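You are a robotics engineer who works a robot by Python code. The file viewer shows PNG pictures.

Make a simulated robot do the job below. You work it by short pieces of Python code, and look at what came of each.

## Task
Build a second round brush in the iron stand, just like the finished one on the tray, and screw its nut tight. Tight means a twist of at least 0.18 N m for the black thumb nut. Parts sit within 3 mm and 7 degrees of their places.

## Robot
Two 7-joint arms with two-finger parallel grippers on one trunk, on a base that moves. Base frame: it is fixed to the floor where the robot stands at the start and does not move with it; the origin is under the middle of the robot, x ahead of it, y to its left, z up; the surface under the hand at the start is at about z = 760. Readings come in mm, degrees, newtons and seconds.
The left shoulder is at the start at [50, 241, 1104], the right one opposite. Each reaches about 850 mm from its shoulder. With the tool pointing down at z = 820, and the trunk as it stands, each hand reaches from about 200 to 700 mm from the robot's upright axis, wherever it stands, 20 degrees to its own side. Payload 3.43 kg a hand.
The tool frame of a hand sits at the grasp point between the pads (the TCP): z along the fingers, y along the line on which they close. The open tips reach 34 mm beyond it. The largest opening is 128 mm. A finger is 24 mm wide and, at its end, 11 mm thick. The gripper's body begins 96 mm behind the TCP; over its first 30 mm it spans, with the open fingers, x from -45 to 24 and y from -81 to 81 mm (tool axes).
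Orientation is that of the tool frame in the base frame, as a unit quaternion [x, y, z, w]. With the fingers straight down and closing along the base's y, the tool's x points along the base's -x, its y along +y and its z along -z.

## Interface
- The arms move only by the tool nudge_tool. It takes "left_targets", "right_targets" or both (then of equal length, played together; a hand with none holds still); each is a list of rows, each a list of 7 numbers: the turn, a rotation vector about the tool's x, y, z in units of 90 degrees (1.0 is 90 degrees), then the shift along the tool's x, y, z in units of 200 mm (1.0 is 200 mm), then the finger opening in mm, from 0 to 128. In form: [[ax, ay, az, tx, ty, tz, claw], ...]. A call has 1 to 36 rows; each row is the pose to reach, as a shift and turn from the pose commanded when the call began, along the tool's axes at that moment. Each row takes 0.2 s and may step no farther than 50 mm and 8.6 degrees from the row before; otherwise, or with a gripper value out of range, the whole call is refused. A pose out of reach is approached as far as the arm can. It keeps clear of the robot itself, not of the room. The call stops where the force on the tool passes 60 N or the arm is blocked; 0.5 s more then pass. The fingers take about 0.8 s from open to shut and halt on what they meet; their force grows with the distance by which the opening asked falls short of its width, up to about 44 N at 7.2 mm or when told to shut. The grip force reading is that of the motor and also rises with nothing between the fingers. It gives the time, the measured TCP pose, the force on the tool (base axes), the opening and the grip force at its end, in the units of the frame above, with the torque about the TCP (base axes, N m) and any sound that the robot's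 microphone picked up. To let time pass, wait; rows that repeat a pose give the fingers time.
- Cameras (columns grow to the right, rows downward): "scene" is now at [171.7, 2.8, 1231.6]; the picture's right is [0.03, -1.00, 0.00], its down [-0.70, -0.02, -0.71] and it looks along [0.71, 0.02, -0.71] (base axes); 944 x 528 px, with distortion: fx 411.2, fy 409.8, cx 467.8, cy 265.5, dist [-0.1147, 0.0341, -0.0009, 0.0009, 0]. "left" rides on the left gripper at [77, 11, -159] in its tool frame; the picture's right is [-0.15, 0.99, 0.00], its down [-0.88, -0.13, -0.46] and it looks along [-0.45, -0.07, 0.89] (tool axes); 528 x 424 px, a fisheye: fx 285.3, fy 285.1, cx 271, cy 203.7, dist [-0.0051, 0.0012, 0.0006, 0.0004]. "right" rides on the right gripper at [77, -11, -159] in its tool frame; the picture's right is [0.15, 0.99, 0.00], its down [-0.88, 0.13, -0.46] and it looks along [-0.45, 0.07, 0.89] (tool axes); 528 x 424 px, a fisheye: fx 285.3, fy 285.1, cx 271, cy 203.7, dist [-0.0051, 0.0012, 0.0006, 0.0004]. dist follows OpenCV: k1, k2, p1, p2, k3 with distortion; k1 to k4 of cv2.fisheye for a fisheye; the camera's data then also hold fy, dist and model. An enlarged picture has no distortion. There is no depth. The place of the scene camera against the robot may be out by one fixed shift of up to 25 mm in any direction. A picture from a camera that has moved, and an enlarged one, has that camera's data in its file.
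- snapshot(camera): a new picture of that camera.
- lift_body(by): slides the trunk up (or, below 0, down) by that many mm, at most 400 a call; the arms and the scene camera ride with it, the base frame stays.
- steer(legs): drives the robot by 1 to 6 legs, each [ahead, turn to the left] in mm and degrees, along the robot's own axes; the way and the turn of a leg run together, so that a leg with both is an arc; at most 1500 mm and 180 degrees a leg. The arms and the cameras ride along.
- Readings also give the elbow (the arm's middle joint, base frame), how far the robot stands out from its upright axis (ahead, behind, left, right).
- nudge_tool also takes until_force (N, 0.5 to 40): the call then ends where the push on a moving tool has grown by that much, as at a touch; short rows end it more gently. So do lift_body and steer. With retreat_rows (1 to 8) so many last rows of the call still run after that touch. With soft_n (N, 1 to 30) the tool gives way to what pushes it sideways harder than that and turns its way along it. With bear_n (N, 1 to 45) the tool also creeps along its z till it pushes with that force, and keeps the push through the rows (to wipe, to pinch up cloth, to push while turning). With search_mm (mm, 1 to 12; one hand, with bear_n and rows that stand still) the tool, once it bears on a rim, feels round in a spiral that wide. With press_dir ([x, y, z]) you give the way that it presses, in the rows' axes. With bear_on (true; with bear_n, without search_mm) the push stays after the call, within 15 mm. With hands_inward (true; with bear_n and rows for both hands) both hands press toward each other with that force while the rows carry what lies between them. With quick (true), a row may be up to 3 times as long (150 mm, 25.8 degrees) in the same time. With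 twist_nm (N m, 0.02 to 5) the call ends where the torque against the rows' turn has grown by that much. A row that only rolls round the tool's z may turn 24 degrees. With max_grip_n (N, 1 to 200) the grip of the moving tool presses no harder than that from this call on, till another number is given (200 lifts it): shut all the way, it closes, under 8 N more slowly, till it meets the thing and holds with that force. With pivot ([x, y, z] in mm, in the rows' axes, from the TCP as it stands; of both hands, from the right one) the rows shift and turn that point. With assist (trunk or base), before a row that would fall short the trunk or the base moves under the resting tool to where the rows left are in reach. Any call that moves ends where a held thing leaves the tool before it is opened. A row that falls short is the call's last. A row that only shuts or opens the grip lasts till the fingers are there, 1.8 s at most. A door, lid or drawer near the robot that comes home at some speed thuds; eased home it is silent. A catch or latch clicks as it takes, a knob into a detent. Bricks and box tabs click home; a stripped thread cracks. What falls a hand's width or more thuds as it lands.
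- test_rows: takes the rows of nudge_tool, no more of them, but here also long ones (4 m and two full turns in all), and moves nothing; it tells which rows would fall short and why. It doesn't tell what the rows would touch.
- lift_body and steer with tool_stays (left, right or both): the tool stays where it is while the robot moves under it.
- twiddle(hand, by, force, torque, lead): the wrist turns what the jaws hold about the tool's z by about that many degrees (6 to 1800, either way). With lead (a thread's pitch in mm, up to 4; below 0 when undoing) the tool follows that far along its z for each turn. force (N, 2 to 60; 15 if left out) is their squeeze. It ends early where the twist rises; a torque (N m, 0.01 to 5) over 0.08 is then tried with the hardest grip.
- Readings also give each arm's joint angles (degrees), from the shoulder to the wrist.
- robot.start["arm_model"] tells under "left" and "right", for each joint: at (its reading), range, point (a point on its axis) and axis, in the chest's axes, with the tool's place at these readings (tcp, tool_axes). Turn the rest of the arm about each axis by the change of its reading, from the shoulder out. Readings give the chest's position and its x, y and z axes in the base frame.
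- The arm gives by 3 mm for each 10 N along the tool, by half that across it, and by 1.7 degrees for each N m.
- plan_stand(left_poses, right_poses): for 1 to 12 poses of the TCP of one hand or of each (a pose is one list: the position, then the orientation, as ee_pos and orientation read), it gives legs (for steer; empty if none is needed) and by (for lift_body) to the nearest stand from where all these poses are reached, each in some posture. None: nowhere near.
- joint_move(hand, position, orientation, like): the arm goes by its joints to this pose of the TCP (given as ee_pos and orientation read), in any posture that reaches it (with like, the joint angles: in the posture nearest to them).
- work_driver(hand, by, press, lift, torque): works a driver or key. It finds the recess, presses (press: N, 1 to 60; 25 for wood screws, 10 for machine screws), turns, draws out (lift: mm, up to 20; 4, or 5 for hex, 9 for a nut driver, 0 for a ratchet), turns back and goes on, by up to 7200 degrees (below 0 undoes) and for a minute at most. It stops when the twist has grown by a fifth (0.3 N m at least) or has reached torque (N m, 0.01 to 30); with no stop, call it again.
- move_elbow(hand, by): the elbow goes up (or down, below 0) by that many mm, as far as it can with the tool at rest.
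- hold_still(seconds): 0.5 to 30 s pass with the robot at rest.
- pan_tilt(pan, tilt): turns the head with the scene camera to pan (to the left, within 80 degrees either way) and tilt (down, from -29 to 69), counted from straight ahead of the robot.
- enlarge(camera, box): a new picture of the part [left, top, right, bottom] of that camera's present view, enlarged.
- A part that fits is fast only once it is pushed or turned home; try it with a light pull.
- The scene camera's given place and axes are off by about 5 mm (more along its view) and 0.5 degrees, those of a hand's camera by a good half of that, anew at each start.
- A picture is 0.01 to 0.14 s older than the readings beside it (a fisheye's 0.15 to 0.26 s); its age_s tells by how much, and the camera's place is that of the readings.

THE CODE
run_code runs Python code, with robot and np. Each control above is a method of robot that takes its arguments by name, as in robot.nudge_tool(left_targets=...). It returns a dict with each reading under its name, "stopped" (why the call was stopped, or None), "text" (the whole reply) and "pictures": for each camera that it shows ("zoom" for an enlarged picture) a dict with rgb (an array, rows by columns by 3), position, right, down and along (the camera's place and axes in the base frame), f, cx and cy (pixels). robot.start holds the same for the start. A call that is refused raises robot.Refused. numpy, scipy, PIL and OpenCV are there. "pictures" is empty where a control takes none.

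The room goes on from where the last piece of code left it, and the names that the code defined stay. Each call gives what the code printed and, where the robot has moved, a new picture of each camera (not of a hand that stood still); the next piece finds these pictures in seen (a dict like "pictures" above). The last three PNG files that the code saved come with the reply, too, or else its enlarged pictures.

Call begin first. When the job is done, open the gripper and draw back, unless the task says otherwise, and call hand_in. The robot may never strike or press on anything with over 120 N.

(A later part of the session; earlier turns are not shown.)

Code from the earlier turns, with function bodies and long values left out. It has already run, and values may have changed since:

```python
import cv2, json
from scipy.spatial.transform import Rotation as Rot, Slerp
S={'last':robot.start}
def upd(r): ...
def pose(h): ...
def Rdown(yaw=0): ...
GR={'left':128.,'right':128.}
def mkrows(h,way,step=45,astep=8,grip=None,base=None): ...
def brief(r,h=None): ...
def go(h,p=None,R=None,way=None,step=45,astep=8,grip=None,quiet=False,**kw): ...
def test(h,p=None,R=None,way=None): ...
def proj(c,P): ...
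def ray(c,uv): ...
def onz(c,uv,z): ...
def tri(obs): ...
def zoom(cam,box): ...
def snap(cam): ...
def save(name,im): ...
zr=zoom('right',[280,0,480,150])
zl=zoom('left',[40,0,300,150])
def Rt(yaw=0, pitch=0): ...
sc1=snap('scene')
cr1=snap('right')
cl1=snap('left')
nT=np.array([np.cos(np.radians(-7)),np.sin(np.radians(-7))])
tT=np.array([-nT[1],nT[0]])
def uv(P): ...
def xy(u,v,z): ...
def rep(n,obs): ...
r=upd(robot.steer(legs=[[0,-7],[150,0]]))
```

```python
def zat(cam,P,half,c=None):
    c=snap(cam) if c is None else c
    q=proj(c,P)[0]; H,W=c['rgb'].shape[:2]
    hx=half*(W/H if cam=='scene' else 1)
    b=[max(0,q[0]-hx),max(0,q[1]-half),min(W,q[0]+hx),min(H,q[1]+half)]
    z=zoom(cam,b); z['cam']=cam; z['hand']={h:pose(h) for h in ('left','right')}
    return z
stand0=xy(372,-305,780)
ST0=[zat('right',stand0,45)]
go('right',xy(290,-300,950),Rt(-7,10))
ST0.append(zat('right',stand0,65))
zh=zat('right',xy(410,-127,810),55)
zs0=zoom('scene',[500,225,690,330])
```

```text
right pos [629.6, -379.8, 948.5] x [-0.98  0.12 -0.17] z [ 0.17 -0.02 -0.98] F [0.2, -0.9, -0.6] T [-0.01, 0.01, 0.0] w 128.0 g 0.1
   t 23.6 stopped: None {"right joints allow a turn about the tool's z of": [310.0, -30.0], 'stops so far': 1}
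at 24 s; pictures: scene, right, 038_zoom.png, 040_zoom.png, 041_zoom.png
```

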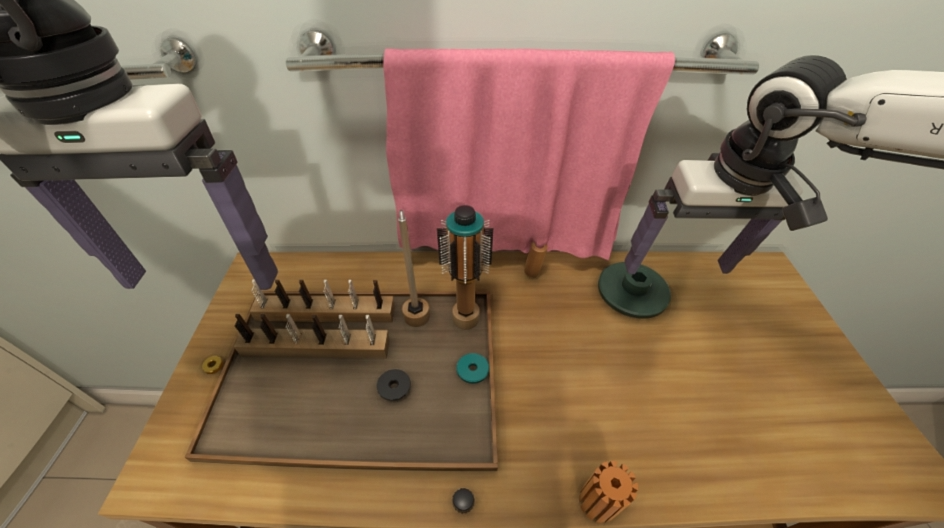

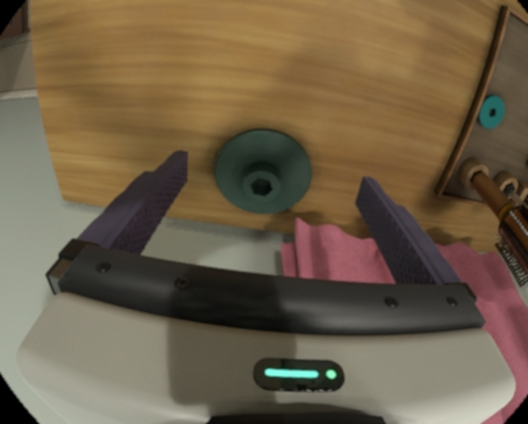

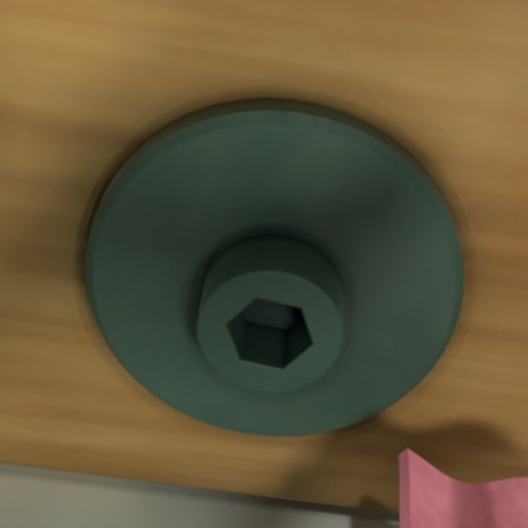

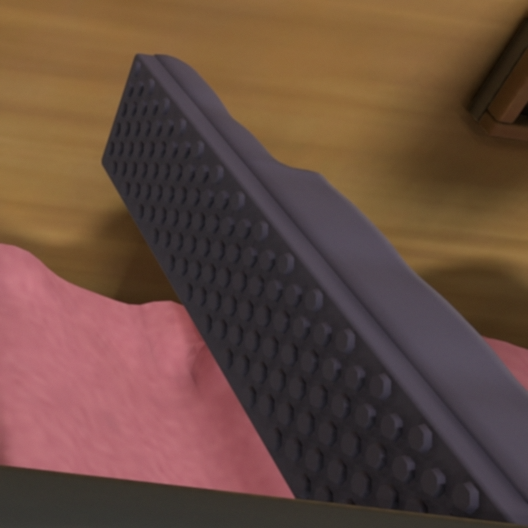

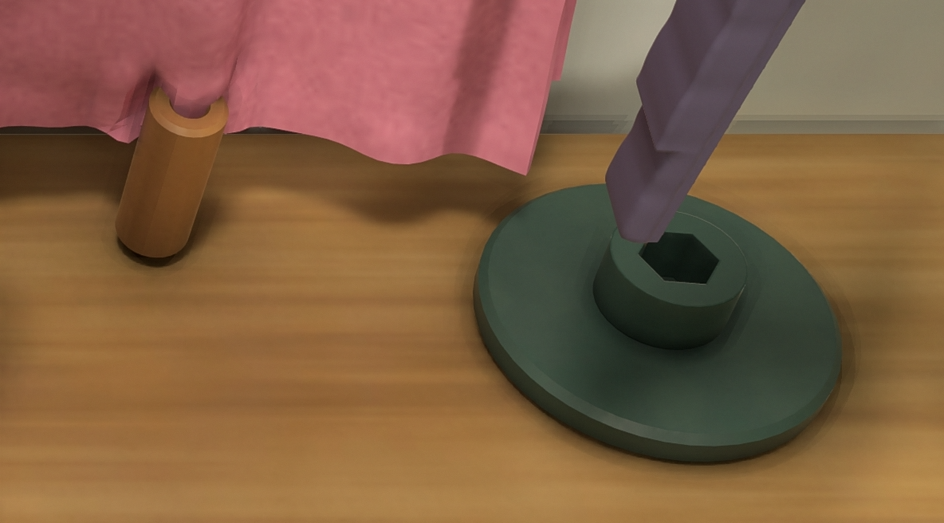

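```python
go('right',xy(290,-390,920),Rt(38,25))
ST0.append(zat('right',stand0,65))
go('right',xy(290,-220,900),Rt(-42,25))
ST0.append(zat('right',stand0,65))
save('a.png',np.hstack([ST0[0]['rgb'],ST0[2]['rgb'],ST0[3]['rgb']]))
```

```text
right pos [624.0, -421.0, 936.2] x [-0.93 -0.23 -0.29] z [ 0.28  0.09 -0.96] F [0.0, 0.1, 0.0] T [-0.02, -0.01, 0.0] w 128.0 g 0.1
   t 24.8 stopped: None {'right hand out of reach, approached as far as the arm can': 'row 3 (row 3: joint 7 at its end (1 is at the shoulder); short by 3.0 mm and 2.0 degrees)', "right joints allow a turn about the tool's z of": [340.0, 0.0], 'stops so far': 1}
right pos [638.6, -299.0, 900.7] x [-0.67  0.61 -0.43] z [ 0.32 -0.28 -0.9 ] F [0.2, 0.5, 0.7] T [-0.03, 0.01, -0.02] w 128.0 g 0.1
   t 26.8 stopped: None {"right joints allow a turn about the tool's z of": [280.0, -100.0], 'stops so far': 1}
at 27 s; pictures: scene, right, a.png
```

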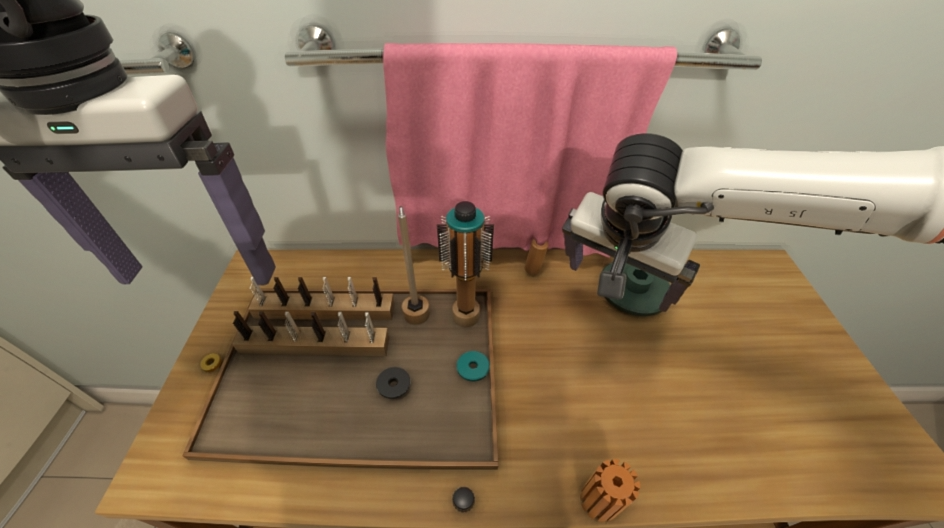

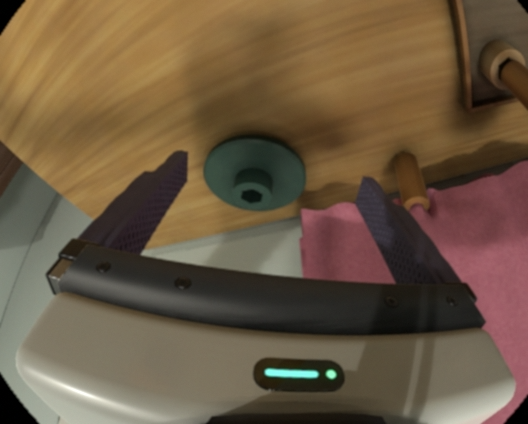

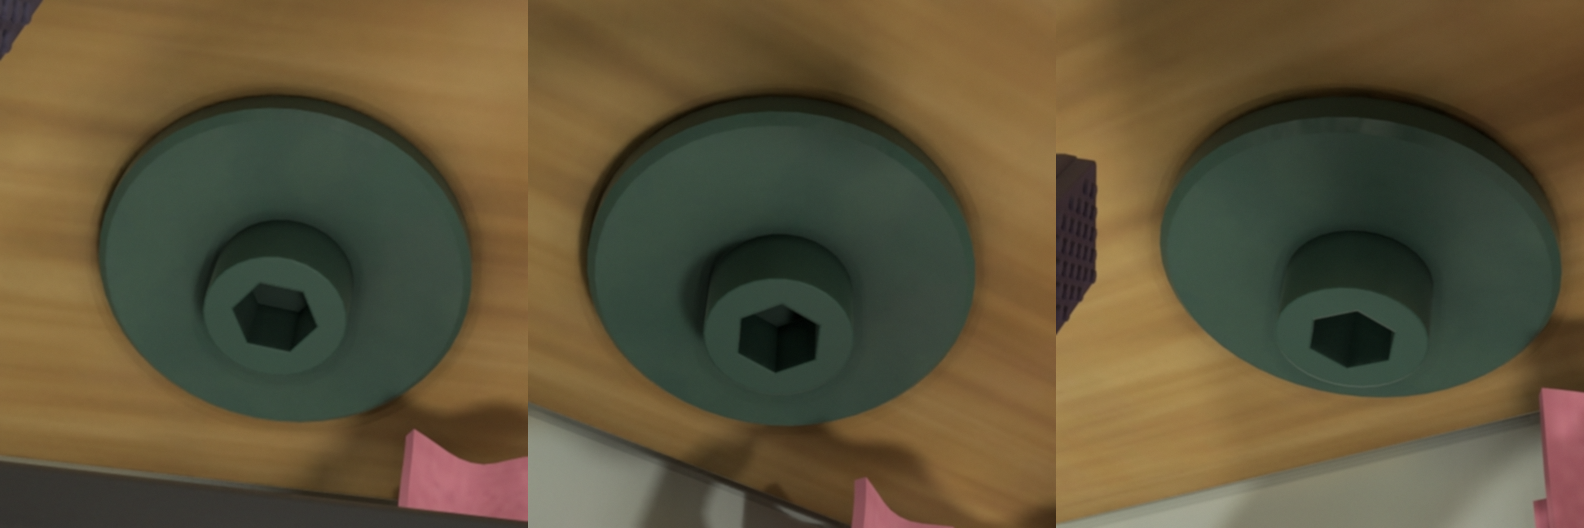

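```python
H0=[np.array([(262,283),(304,290),(318,324),(291,352),(246,347),(233,311)],float),
    np.array([(257,296),(301,307),(314,344),(282,369),(240,360),(226,324)],float),
    np.array([(782,303),(820,319),(817,359),(776,373),(739,358),(742,319)],float)-[528,0],
    np.array([(1356,311),(1394,327),(1391,356),(1349,368),(1310,351),(1314,323)],float)-[1056,0]]
P,e=tri([(c,h.mean(0)) for c,h in zip(ST0,H0)]); print(P,uv(P),e)
for c,h in zip(ST0,H0):
    Q=onz(c,h,P[2]); m=Q.mean(0); d=Q-m
    print(m,np.linalg.norm(d,axis=1),np.degrees(np.arctan2(d[:,1],d[:,0]))%60)
c=ST0[1]
print('boss',np.linalg.norm(onz(c,(197,328),P[2])-onz(c,(344,335),P[2])))
print('base',onz(c,(86,265),769),onz(c,(464,278),769))
print(uv(onz(c,(0,463),760)))
print({k:v for k,v in ST0[1].items() if k not in('rgb',)})
```

```text
[ 723.39 -393.21  797.41] [ 384.92 -302.12  797.41] [0.26, 1.24, 0.61, 0.94]
[ 723.68 -393.44  797.41] [14.4  15.17 14.26 14.46 16.05 14.35] [15.31 18.82 21.52 18.08 18.41 19.76]
[ 722.41 -392.43  797.41] [14.78 14.49 14.77 14.43 14.62 14.57] [16.32 17.17 16.61 16.21 17.46 17.19]
[ 723.46 -393.78  797.41] [14.67 15.52 14.74 14.66 15.67 14.19] [17.97 25.18 18.18 17.07 24.04 17.69]
[ 724.84 -393.88  797.41] [13.99 15.03 14.   14.61 15.31 13.59] [17.44 23.39 23.81 17.96 20.55 22.34]
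boss 47.6406286133877
base [ 715.64 -456.86  769.  ] [ 715.91 -327.7   769.  ]
[ 488.34 -400.01  760.  ]
{'position': array([ 525.8, -377.6, 1092.1]), 'right': array([-0.02,  1.  , -0.03]), 'down': array([0.8 , 0.03, 0.6 ]), 'along': array([ 0.6 , -0.01, -0.8 ]), 'f': 1091.1, 'cx': 305.8, 'cy': 395.8, 'age_s': 0.25, 'cam': 'right', 'hand': {'left': (array([ 559.8,  183.3, 1079.5]), Rotation.from_matrix(array([[-0.99,  0.12,  0.  ],
                            [ 0.12,  0.99, -0.  ],
                            [-0.  , -0.  , -1.  ]]))), 'right': (array([ 629.6, -379.8,  948.5]), Rotation.from_matrix(array([[-0.98,  0.12,  0.17],
                            [ 0.12,  0.99, -0.02],
                            [-0.17,  0.  , -0.99]])))}}
at 27 s; pictures: none, as the robot has not moved
```

```python
stand0=np.array([723.3,-393.2,797.4])
Rg=Rt(-7,25); zt=Rg.apply([0,0,1])
pg=np.array([stand0[0],stand0[1],786])-26.5*zt
go('right',pg-60*zt,Rg,grip=80)
go('right',pg,Rg,until_force=6)
za=zat('right',stand0,80)
```

```text
right pos [687.4, -390.6, 864.2] x [-0.9   0.11 -0.41] z [ 0.41 -0.05 -0.91] F [0.4, -1.3, 0.1] T [-0.02, 0.04, 0.03] w 79.8 g 0.0
   t 28.2 stopped: None {"right joints allow a turn about the tool's z of": [320.0, -30.0], 'stops so far': 1}
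right pos [710.9, -390.2, 811.3] x [-0.9   0.11 -0.43] z [ 0.42 -0.05 -0.9 ] F [-1.4, -1.0, 4.6] T [-0.2, 0.05, -0.08] w 79.8 g 0.2
   t 30.9 stopped: None {"right joints allow a turn about the tool's z of": [350.0, -30.0], 'stops so far': 1}
at 31 s; pictures: scene, right, 053_zoom.png
```

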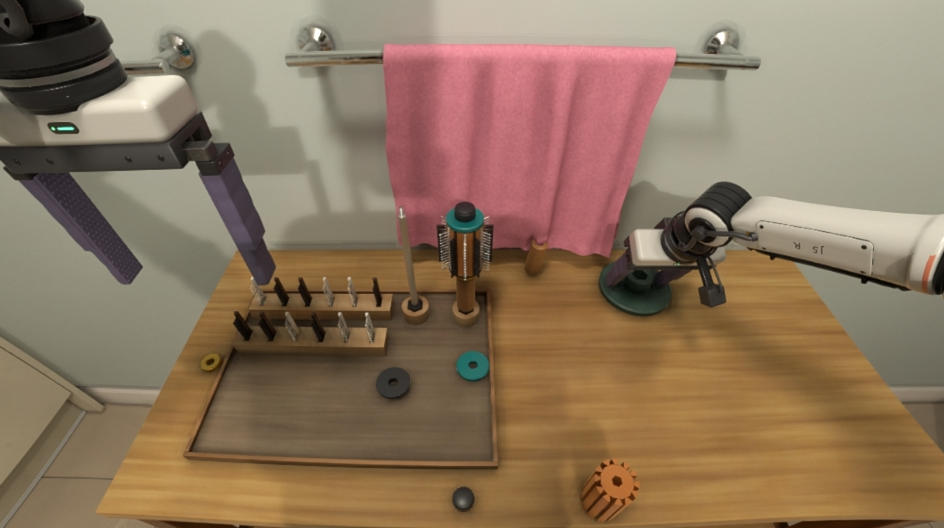

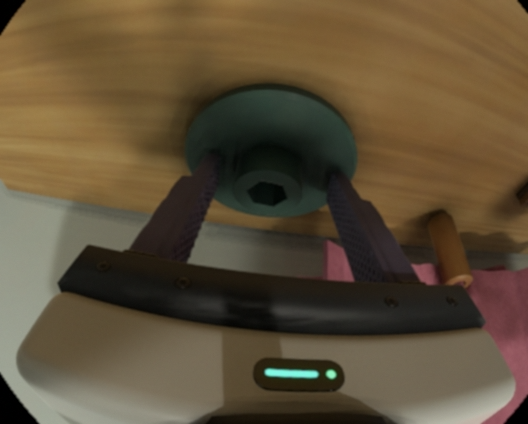

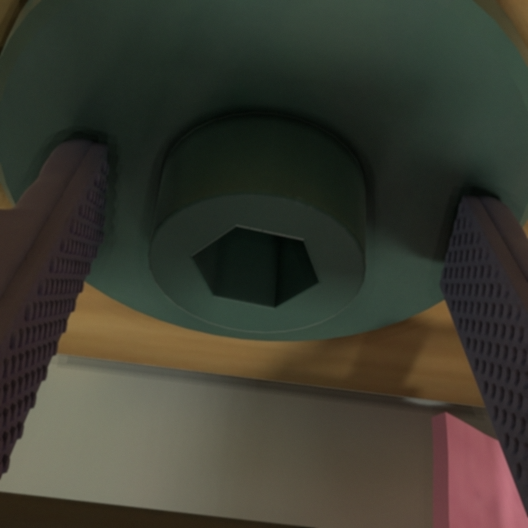

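```python
def grip(h,w,n=1,**kw):
    GR[h]=w
    r=upd(robot.nudge_tool(**{h+'_targets':[[0,0,0,0,0,0,w]]*n},**kw)); brief(r,h); return r
def rel(h,d,**kw):
    p,R=pose(h); return go(h,p+np.array(d,float),R,**kw)
p,R=pose('right')
go('right',p+R.apply([0,-3.5,0])+[0,0,2],Rg)
grip('right',0)
standgrasp=pose('right')
ST0.append(zat('right',stand0,80))
rel('right',[0,0,12],until_force=25,step=4)
r=upd(robot.hold_still(seconds=0.5)); brief(r,'right')
```

```text
right pos [711.8, -392.7, 810.6] x [-0.9   0.11 -0.43] z [ 0.42 -0.05 -0.91] F [0.2, 0.5, 0.1] T [0.03, -0.02, -0.01] w 79.8 g 0.0
   t 31.6 stopped: None {"right joints allow a turn about the tool's z of": [350.0, -30.0], 'stops so far': 1}
right pos [712.3, -394.8, 811.6] x [-0.9   0.11 -0.42] z [ 0.42 -0.05 -0.91] F [0.8, -2.4, 0.4] T [-0.05, -0.02, -0.03] w 49.3 g 44.3
   t 32.8 stopped: None {'left_mean force': [-0.14, -0.05, 0.04], 'right_mean force': [-0.17, -1.0, 0.18], "right joints allow a turn about the tool's z of": [350.0, -30.0], 'stops so far': 1}
right pos [711.3, -394.5, 819.3] x [-0.9   0.11 -0.41] z [ 0.41 -0.05 -0.91] F [-0.7, -0.4, -14.3] T [0.01, 0.16, 0.0] w 49.3 g 44.1
   t 34.0 stopped: None {"right joints allow a turn about the tool's z of": [350.0, -30.0], 'stops so far': 1}
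right pos [712.0, -394.7, 822.2] x [-0.9   0.11 -0.41] z [ 0.41 -0.05 -0.91] F [-0.8, -0.6, -15.4] T [0.03, 0.13, 0.02] w 49.3 g 43.7
   t 34.5 stopped: None {'left_mean force': [0.24, -0.19, -0.21], 'right_mean force': [0.03, -0.43, -14.27], 'stops so far': 1}
at 35 s; pictures: scene, right, 058_zoom.png
```

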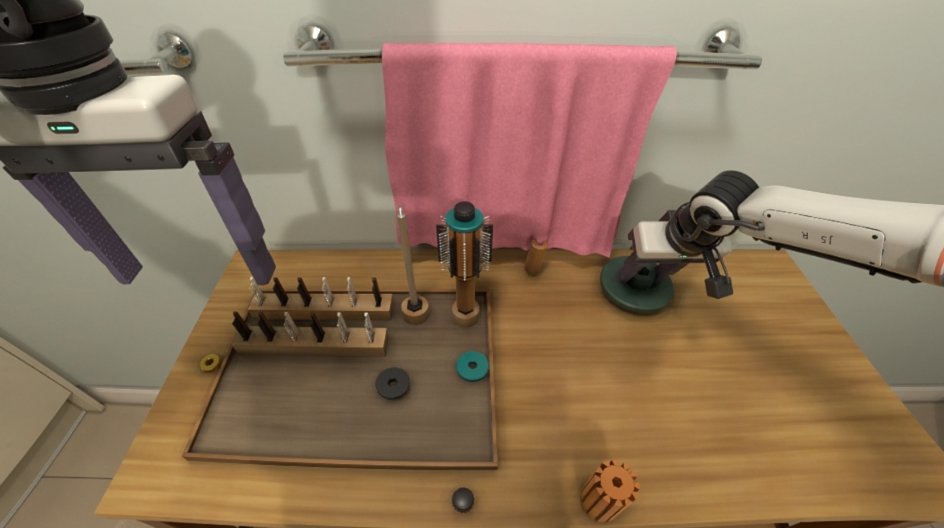

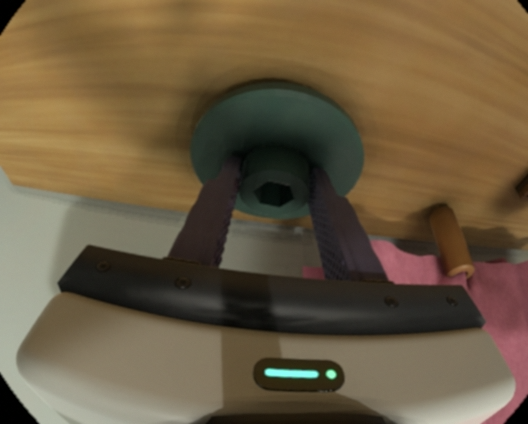

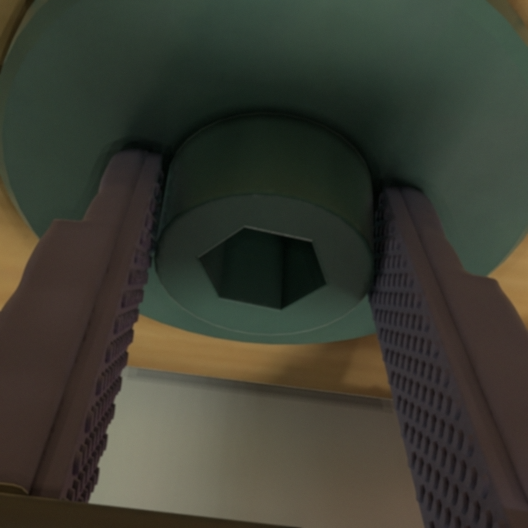

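```python
def ps(p,R): return [float(x) for x in p]+[float(x) for x in R.as_quat()]
W=xy(150,-128,0)
for z in (1000,1100):
    print(robot.plan_stand(left_poses=[ps([W[0],W[1],z],Rt(y,0)) for y in range(0,360,30)])['text'])
print(robot.plan_stand(left_poses=[ps(xy(u,v,z),Rt(y,0)) for u,v in ((345,390),(345,130)) for z in (880,960) for y in (-7,173)])['text'])
off=standgrasp[0][:2]-stand0[:2]
go('right',way=[(xy(300,-290,830),Rg),([W[0]+off[0],W[1]+off[1],826],Rg)],step=15)
```

```text
legs: [[0.0, 45.0], [-106.1, 0.0], [0.0, -60.0]]
by: 0.0
legs: [[0.0, 71.6], [-237.2, 0.0], [0.0, -71.6]]
by: 0.0
legs: [[0.0, -63.4], [-167.7, 0.0], [0.0, 3.4]]
by: 0.0
right pos [499.4, -193.7, 824.5] x [-0.9   0.11 -0.42] z [ 0.42 -0.05 -0.91] F [-0.4, -0.5, -15.3] T [-0.01, 0.19, -0.06] w 49.3 g 44.4
   t 39.4 stopped: None {"right joints allow a turn about the tool's z of": [290.0, -120.0], 'stops so far': 1}
at 39 s; pictures: scene, right
```

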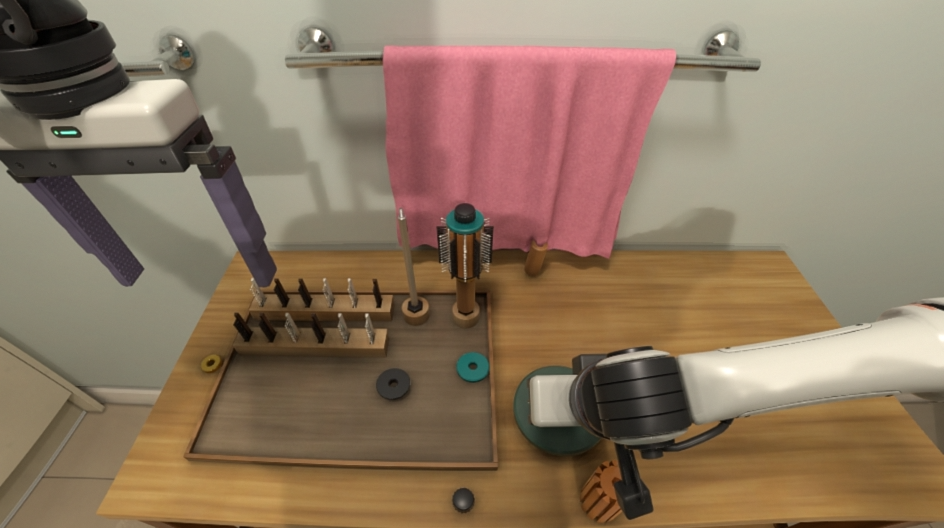

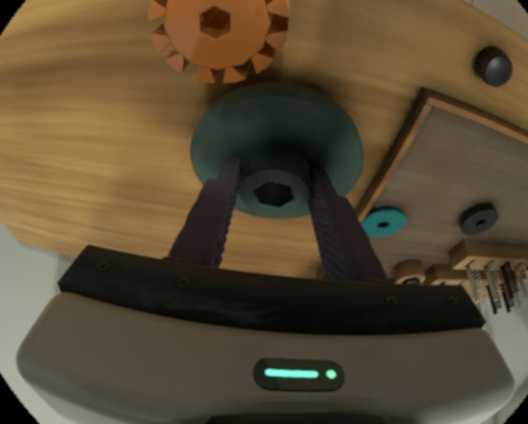

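```python
from scipy.optimize import least_squares
AM=robot.start['arm_model']
def fk(h,q,chest=None,full=False):
    m=AM[h]; R=np.eye(3); t=np.zeros(3); pts=[]
    for i in range(7):
        a=np.array(m['axis'][i]);a=a/np.linalg.norm(a); p=np.array(m['point'][i])
        pts.append(R@p+t)
        Ri=Rot.from_rotvec(a*np.radians(q[i]-m['at'][i])).as_matrix()
        t=t+R@(p-Ri@p); R=R@Ri
    P=R@np.array(m['tcp'])+t; RR=R@np.array(m['tool_axes']).T
    if chest is None: chest=(np.array(S['last']['chest position']),np.array(S['last']['chest axes']).T)
    if full: return [chest[0]+chest[1]@x for x in pts]
    return chest[0]+chest[1]@P, Rot.from_matrix(chest[1]@RR)
def ik(h,p,R,q0=None,chest=None,margin=3):
    rg=np.array(AM[h]['range']); lo,hi=rg[:,0]+margin,rg[:,1]-margin
    q0=np.clip(np.array(S['last'][h+'_joint angles'] if q0 is None else q0,float),lo+.1,hi-.1)
    def f(q):
        P,RR=fk(h,q,chest); return np.r_[P-p,200*(RR.inv()*R).as_rotvec(),0.003*(q-q0)]
    s=least_squares(f,q0,bounds=(lo,hi),max_nfev=60)
    return s.x,np.linalg.norm(s.fun[:6])
for h in ('left','right'): print(fk(h,S['last'][h+'_joint angles'])[0],pose(h)[0])
for z in (1000,1100):
  q=None
  for y in range(0,360,60):
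    q,e=ik('left',np.array([W[0],W[1],z]),Rt(y,0),q); print(z,y,q.round(0),round(e,1))
for u,v in ((345,390),(345,130)):
  for z in (880,960):
    q,e=ik('left',xy(u,v,z),Rt(-7,0)); print(u,v,z,q.round(0),round(e,1))
test('left',way=[([W[0],W[1],1100],Rt(0,0)),([W[0],W[1],1000],Rt(0,0)),(None,Rt(90,0)),(None,Rt(180,0)),(None,Rt(270,0))]);
test('left',way=[(xy(345,130,960),Rt(-7,0)),(xy(345,130,880),None),(xy(345,390,880),None)]);
```

```text
[ 560.09  184.54 1079.46] [ 559.1  183.9 1079.3]
[ 500.55 -193.57  824.67] [ 499.4 -193.7  824.5]
1000 0 [ 103.  -12. -101.   69.  -73.   82.  -95.] 0.0
1000 60 [ 107.  -13. -106.   69.  -67.   78.  -36.] 0.0
1000 120 [ 112.  -14. -113.   69.  -59.   74.   21.] 0.0
1000 180 [ 118.  -17. -121.   69.  -47.   68.   77.] 0.0
1000 240 [ 122.  -20. -127.   69.  -39.   65.  133.] 0.0
1000 300 [ 131.  -20. -141.   76.  -12.   53.  169.] 39.0
1100 0 [114. -13. -98.  63. -63.  90. -99.] 0.0
1100 60 [ 120.  -14. -105.   63.  -54.   85.  -42.] 0.0
1100 120 [ 126.  -16. -114.   63.  -43.   80.   14.] 0.0
1100 180 [ 133.  -19. -124.   63.  -30.   76.   68.] 0.0
1100 240 [ 134.  -20. -126.   63.  -28.   75.  126.] 0.0
1100 300 [ 142.  -20. -139.   71.   -7.   65.  169.] 30.2
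345 390 880 [  82.   36.  -94.   45.  -90.   78. -169.] 11.9
345 390 960 [  90.   37.  -92.   47.  -90.   87. -169.] 9.1
345 130 880 [  87.    8. -108.   40.  -78.   76. -149.] 0.0
345 130 960 [  94.   10. -105.   45.  -77.   83. -147.] 0.0
left hand would fall short: row 8, 9, 10, 11, 12, 13, 14, 15, 16, 17 (row 8: the arm would meet the other arm; short by 0.0 mm and 14.0 degrees; the last pose is in reach with the trunk moved by -100.0 mm; with assist the robot looks for a place from which the rows are in reach)
left hand would fall short: row 7 (row 7: joint 7 at its end (1 is at the shoulder); short by 21.0 mm and 0.0 degrees; another posture of the arm reaches the last pose; with assist the robot looks for a place from which the rows are in reach)
at 39 s; pictures: scene
```

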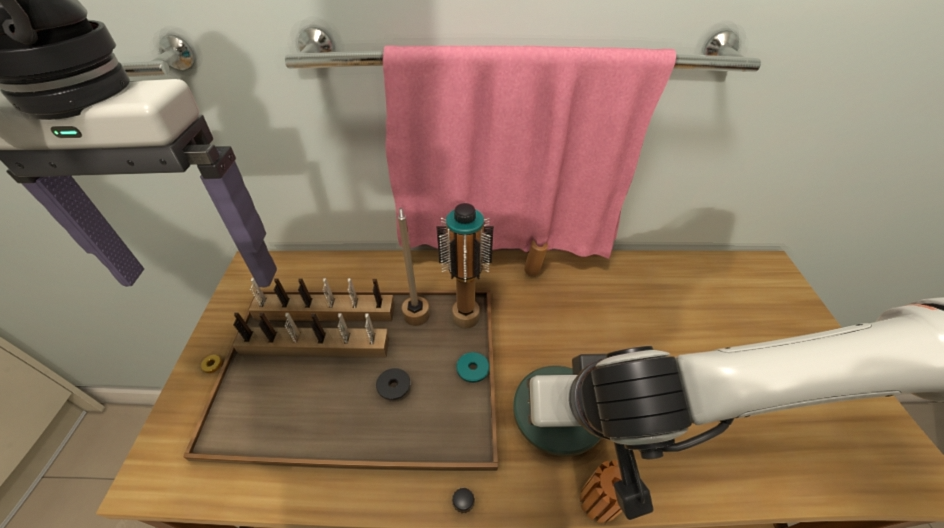

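```python
rel('right',[0,0,-18],until_force=11,step=2)
r=upd(robot.hold_still(seconds=0.5)); brief(r,'right')
```

```text
right pos [499.6, -192.3, 811.6] x [-0.9   0.1  -0.42] z [ 0.42 -0.05 -0.91] F [-0.9, -2.0, -3.9] T [0.25, 0.25, 0.21] w 49.3 g 44.2
   t 41.4 stopped: None {"right joints allow a turn about the tool's z of": [290.0, -120.0], 'stops so far': 1}
right pos [499.2, -192.3, 811.6] x [-0.9   0.11 -0.43] z [ 0.42 -0.05 -0.9 ] F [1.5, -0.2, -3.7] T [-0.15, 0.4, 0.02] w 49.3 g 44.0
   t 41.9 stopped: None {'left_mean force': [0.44, -0.25, -0.34], 'right_mean force': [0.64, -0.79, -5.1], 'stops so far': 1}
at 42 s; pictures: scene, right
```

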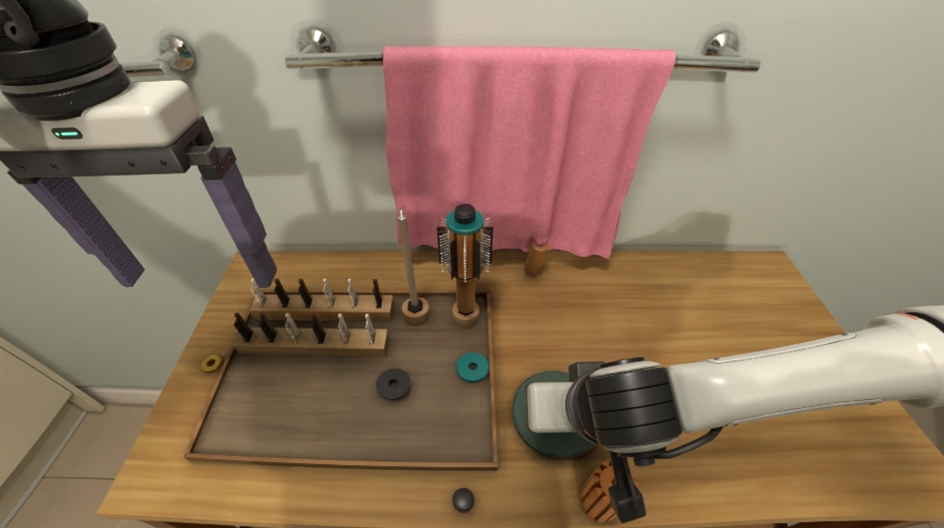

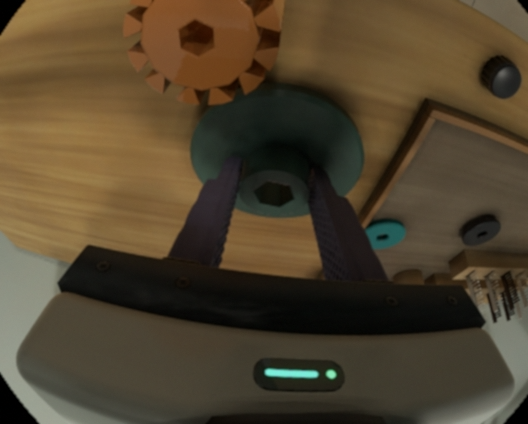

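```python
rel('right',[0,0,-1.5])
grip('right',75)
rel('right',[0,0,70])
zb=zat('right',xy(28,-170,850),75)
go('right',xy(75,-160,930),Rt(-7,0),grip=128)
zb2=zat('right',xy(28,-170,850),50)
```

```text
right pos [499.1, -192.3, 811.6] x [-0.9   0.1  -0.43] z [ 0.43 -0.05 -0.9 ] F [1.8, -0.1, -0.9] T [-0.19, 0.33, 0.04] w 49.3 g 43.7
   t 42.2 stopped: None {"right joints allow a turn about the tool's z of": [290.0, -120.0], 'stops so far': 1}
right pos [499.6, -193.0, 810.3] x [-0.9   0.1  -0.43] z [ 0.43 -0.05 -0.9 ] F [0.1, 0.6, -0.1] T [0.02, -0.02, -0.03] w 75.4 g 0.0
   t 44.1 stopped: None {'left_mean force': [-0.08, -0.05, -0.08], 'right_mean force': [-0.36, 0.15, -2.99], "right joints allow a turn about the tool's z of": [290.0, -120.0], 'stops so far': 1}
right pos [498.9, -192.7, 877.2] x [-0.9   0.1  -0.43] z [ 0.43 -0.05 -0.9 ] F [0.0, 0.6, 0.2] T [0.0, 0.0, 0.0] w 75.4 g 0.1
   t 45.0 stopped: None {"right joints allow a turn about the tool's z of": [300.0, -120.0], 'stops so far': 1}
right pos [434.1, -215.5, 930.6] x [-0.99  0.12  0.01] z [-0.01  0.01 -1.  ] F [0.5, 0.0, 0.1] T [-0.01, 0.0, -0.03] w 128.0 g 0.1
   t 46.3 stopped: None {"right joints allow a turn about the tool's z of": [270.0, -70.0], 'stops so far': 1}
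at 46 s; pictures: scene, right, 077_zoom.png, 080_zoom.png
```

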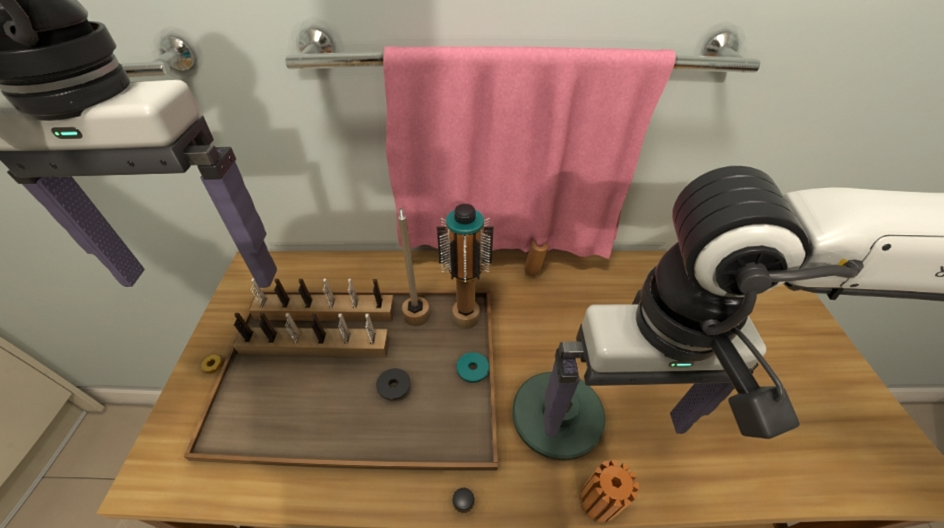

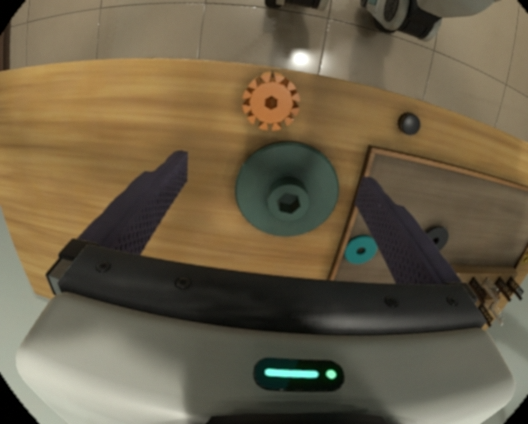

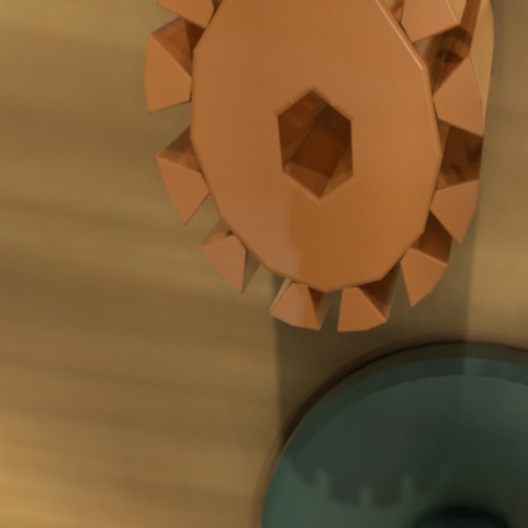

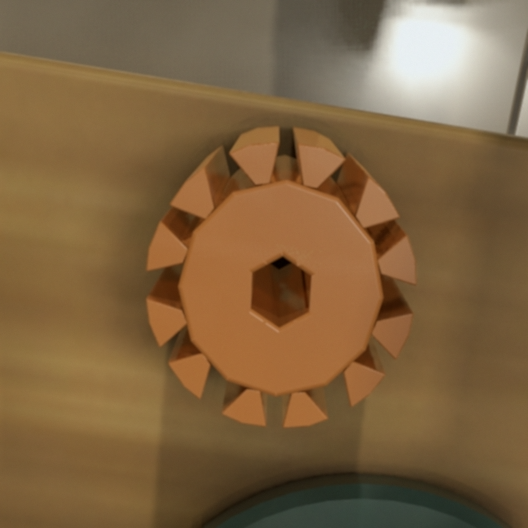

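```python
standW=np.array([W[0],W[1],799.])
def goq(h,p,R,**kw):
    # long moves, split into calls
    p0,R0=pose(h); a=np.degrees((R0.inv()*R).magnitude()); n=int(np.ceil(max(a/170,np.linalg.norm(np.array(p)-p0)/1200,1e-6)))
    return go(h,p,R,quiet=True,**kw)
def amiss(r): return {k:v for k,v in r.items() if 'reach' in k}
CAL={'right':[],'left':[]}
def calrun(h,lst):
    for yaw,pit,dx,dy,z in lst:
        R=Rt(yaw,pit); p=standW+Rot.from_euler('z',yaw,degrees=True).apply([dx,dy,0]); p[2]=z
        r=goq(h,p,R)
        if r['stopped'] or amiss(r): print(yaw,pit,amiss(r))
        if r['stopped']: break
        upd(robot.hold_still(seconds=0.5))
        CAL[h].append(zat(h,standW,50 if z<900 else 44))
calrun('right',[(-7,0,0,0,930),(-7,0,0,0,840),(-7,0,40,15,860),(-7,0,0,0,1050),(-7,15,-60,-30,950),(-60,0,30,0,930),(-100,0,0,0,930),(-100,0,10,0,845),(-100,-10,50,20,1020),(-150,0,0,-20,950),(-190,0,0,0,930),(-190,0,10,0,845),(-190,0,20,0,1050),(-240,0,20,20,930),(-240,0,10,0,850),(-240,0,0,0,950)])
def mosaic(ims,n=4,s=None):
    ims=[cv2.resize(i,(s,s),interpolation=cv2.INTER_AREA) if s else i for i in ims]
    while len(ims)%n: ims.append(np.zeros_like(ims[0]))
    return np.vstack([np.hstack(ims[i:i+n]) for i in range(0,len(ims),n)])
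save('a.png',mosaic([c['rgb'] for c in CAL['right']],4,300))
```

```text
at 74 s; pictures: scene, right, a.png
```

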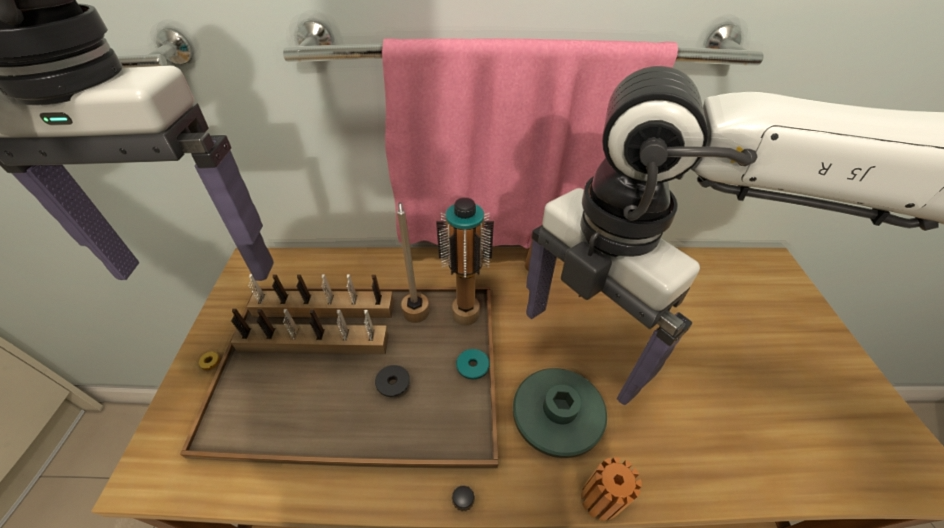

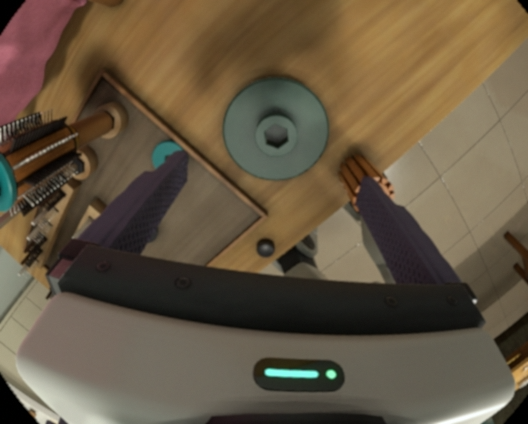

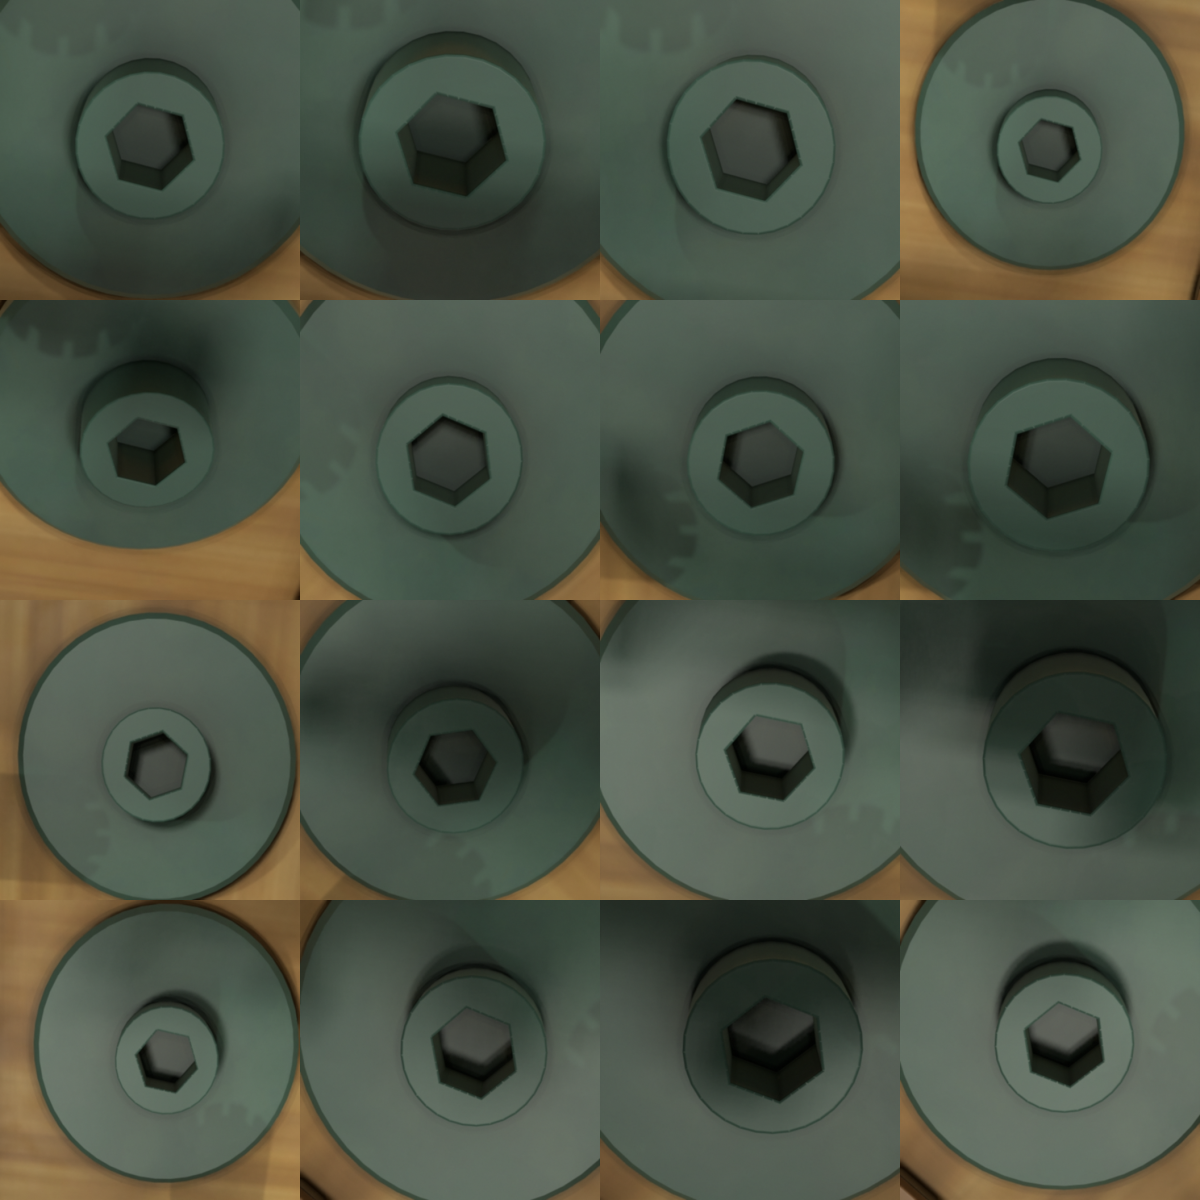

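```python
goq('right',xy(120,-250,1050),Rt(-130,0)); goq('right',xy(100,-480,1050),Rt(-20,0))
goq('left',xy(130,50,1080),Rt(-7,0)); goq('left',xy(150,-128,1060),Rt(-7,0))
calrun('left',[(-7,0,0,0,1050),(-7,0,0,0,930),(-7,0,0,0,840),(-7,0,40,15,860),(-7,15,-60,30,950),(-60,0,0,0,950),(40,0,30,0,930),(80,0,0,0,930),(80,0,10,0,845),(80,-10,50,20,1020),(130,0,0,-20,950),(170,0,0,0,930),(170,0,10,0,845),(170,0,20,0,1050),(230,0,20,20,930),(230,0,10,0,850),(230,0,0,0,950)])
save('a.png',mosaic([c['rgb'] for c in CAL['left']],6,200))
print(S['last']['left_joint angles'])
```

```text
[92.6, -11.2, -95.5, 68.5, -85.3, 85.5, 136.3]
at 116 s; pictures: scene, right, left, a.png
```

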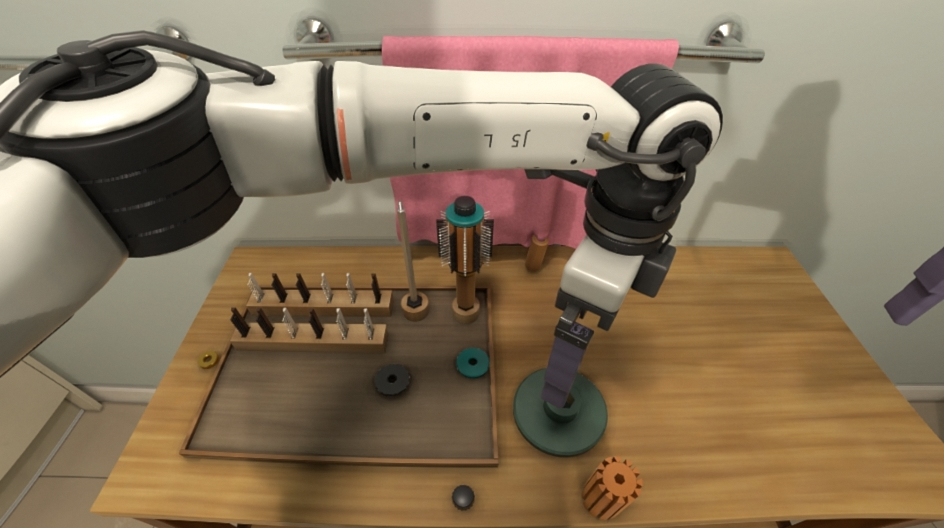

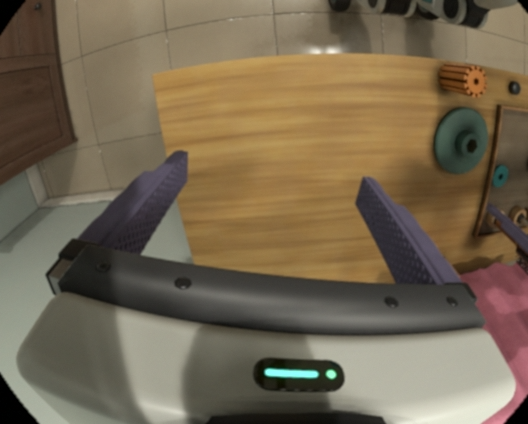

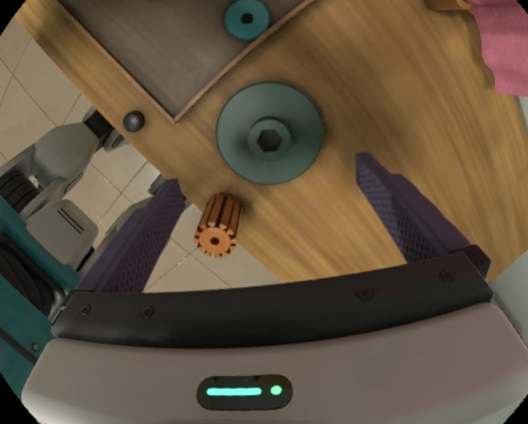

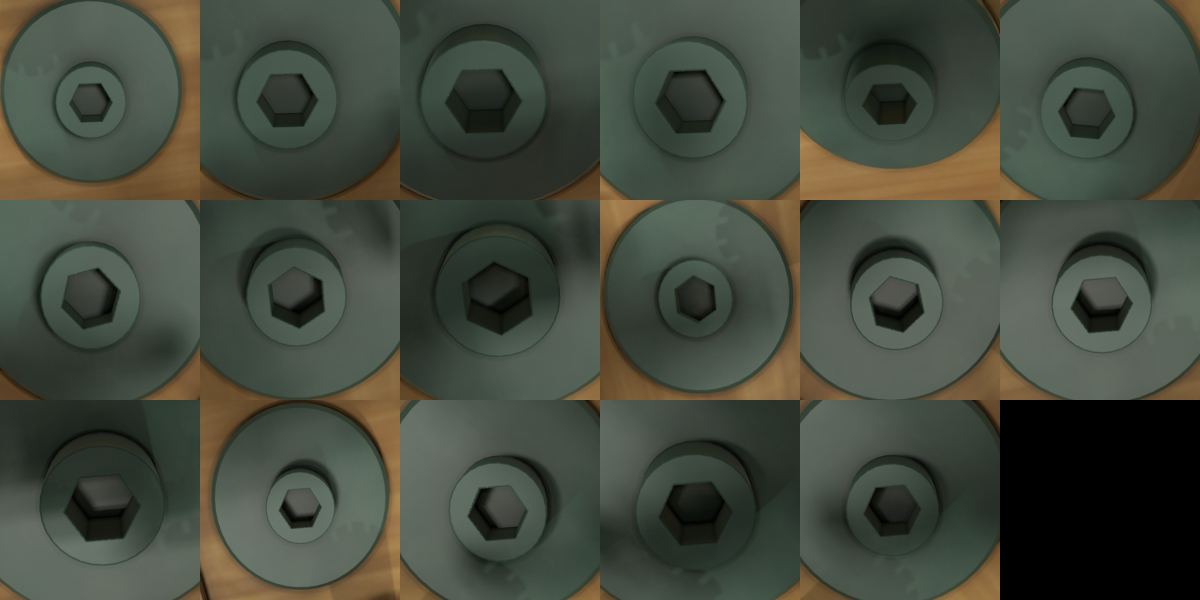

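```python
from scipy.optimize import minimize
from scipy import ndimage as ndi
def ortho(c,ctr,half=30,res=0.1,ex=(1,0,0),ey=(0,1,0)):
    # picture columns along ex, rows along -ey
    n=int(round(2*half/res))+1; g=np.linspace(-half,half,n)
    X,Y=np.meshgrid(g,-g); P=np.array(ctr)+X[...,None]*np.array(ex)+Y[...,None]*np.array(ey)
    if c.get('model'):
        q=proj(c,P.reshape(-1,3)).reshape(n,n,2)
    else:
        D=P-c['position']; w=D@c['along']; q=np.stack([c['f']*(D@c['right'])/w+c['cx'],c['f']*(D@c['down'])/w+c['cy']],-1)
    return cv2.remap(c['rgb'],q[...,0].astype('f4'),q[...,1].astype('f4'),cv2.INTER_CUBIC)
def hexpts(x,y,a,R,n=14,m=6):
    P=[];N=[]
    for k in range(m):
        a0,a1=np.radians(a+360/m*k),np.radians(a+360/m*(k+1))
        p0=R*np.array([np.cos(a0),np.sin(a0)]);p1=R*np.array([np.cos(a1),np.sin(a1)])
        t=np.linspace(.12,.88,n)[:,None]; P.append(p0+(p1-p0)*t); am=(a0+a1)/2; N.append(np.tile([np.cos(am),np.sin(am)],(n,1)))
    return np.vstack(P)+[x,y],np.vstack(N)
def fithex(c,ctr,a0,R0,rng=6,half=30,res=0.1):
    o=ortho(c,ctr,half,res).astype(float)+8
    L=np.log(o); ch=[L.mean(2),3*(L[...,1]-0.5*(L[...,0]+L[...,2]))]
    def mk(s): return [(ndi.gaussian_filter(k,s,order=(0,1)),-ndi.gaussian_filter(k,s,order=(1,0))) for k in ch]
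    def score(G,x):
        P,N=hexpts(*x); co=[(half-P[:,1])/res,(P[:,0]+half)/res]
        d=[ndi.map_coordinates(gx,co,order=1)*N[:,0]+ndi.map_coordinates(gy,co,order=1)*N[:,1] for gx,gy in G]
        return np.sqrt(np.hypot(d[0].reshape(6,-1).mean(1),d[1].reshape(6,-1).mean(1))).sum()
    G=mk(4); gs=np.arange(-rng,rng+.1,.5)
    b=max(((score(G,(x,y,a0,R0)),x,y) for x in gs for y in gs)); x=[b[1],b[2],a0,R0]
    for G in (G,mk(2)):
        x=minimize(lambda x:-score(G,x),x,method='Nelder-Mead',options=dict(initial_simplex=np.vstack([x,x+np.diag([.3,.3,1.5,.2])]),xatol=.005,fatol=1e-6)).x
    im=ortho(c,ctr,half,res).copy()
    for p in hexpts(*x,n=5)[0]: cv2.circle(im,(int(round((p[0]+half)/res)),int(round((half-p[1])/res))),2,(255,0,0),-1)
    C=np.array([[ctr[0]+x[0]+x[3]*np.cos(np.radians(x[2]+60*k)),ctr[1]+x[1]+x[3]*np.sin(np.radians(x[2]+60*k)),ctr[2]] for k in range(6)])
    return x,proj(c,C),im
ims=[]
for h in CAL:
    for c in CAL[h]:
        x,q,im=fithex(c,standW,17,14.6); c['hex']=q; ims.append(im[100:500,100:500]); print(h,x)
save('a.png',mosaic(ims,7,200))
```

```text
right [-2.98 -0.47 16.41 14.47]
right [-2.    0.1  16.46 14.48]
right [-2.6  -0.62 16.25 14.38]
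right [-2.48 -0.66 16.48 14.41]
right [-1.5   0.18 16.33 14.38]
right [ 0.42 -0.49 16.9  14.43]
right [ 2.95 -3.34 16.89 14.47]
right [ 2.05 -3.64 16.89 14.46]
right [ 2.29 -2.97 17.15 14.09]
right [-0.64 -5.36 16.49 14.45]
right [-1.08 -6.53 16.53 14.58]
right [-3.01 -6.3  17.06 14.53]
right [-0.38 -7.18 17.75 14.54]
right [-4.25 -5.45 16.41 14.56]
right [-4.2  -4.72 16.86 14.73]
right [-2.18 -6.25 16.46 14.59]
left [-3.36 -6.26 16.28 14.56]
left [-2.97 -6.01 16.53 14.69]
left [-1.49 -6.33 16.5  14.85]
left [-3.79 -5.31 16.3  14.76]
left [-2.3  -6.91 16.61 14.59]
left [-4.31 -6.48 16.38 14.61]
left [ 0.3  -6.14 16.56 14.72]
left [ 0.9  -3.18 16.41 14.63]
left [ 0.9  -2.28 17.01 14.77]
left [ 2.66 -6.34 16.13 14.71]
left [ 0.58 -0.15 16.67 14.86]
left [-1.1  -0.45 16.58 14.72]
left [-2.21 -0.04 16.55 14.86]
left [-1.    0.52 17.29 14.72]
left [-4.71 -0.61 17.06 14.79]
left [-4.81 -1.69 16.58 14.82]
left [-5.04 -0.02 16.22 14.7 ]
at 116 s; pictures: a.png
```

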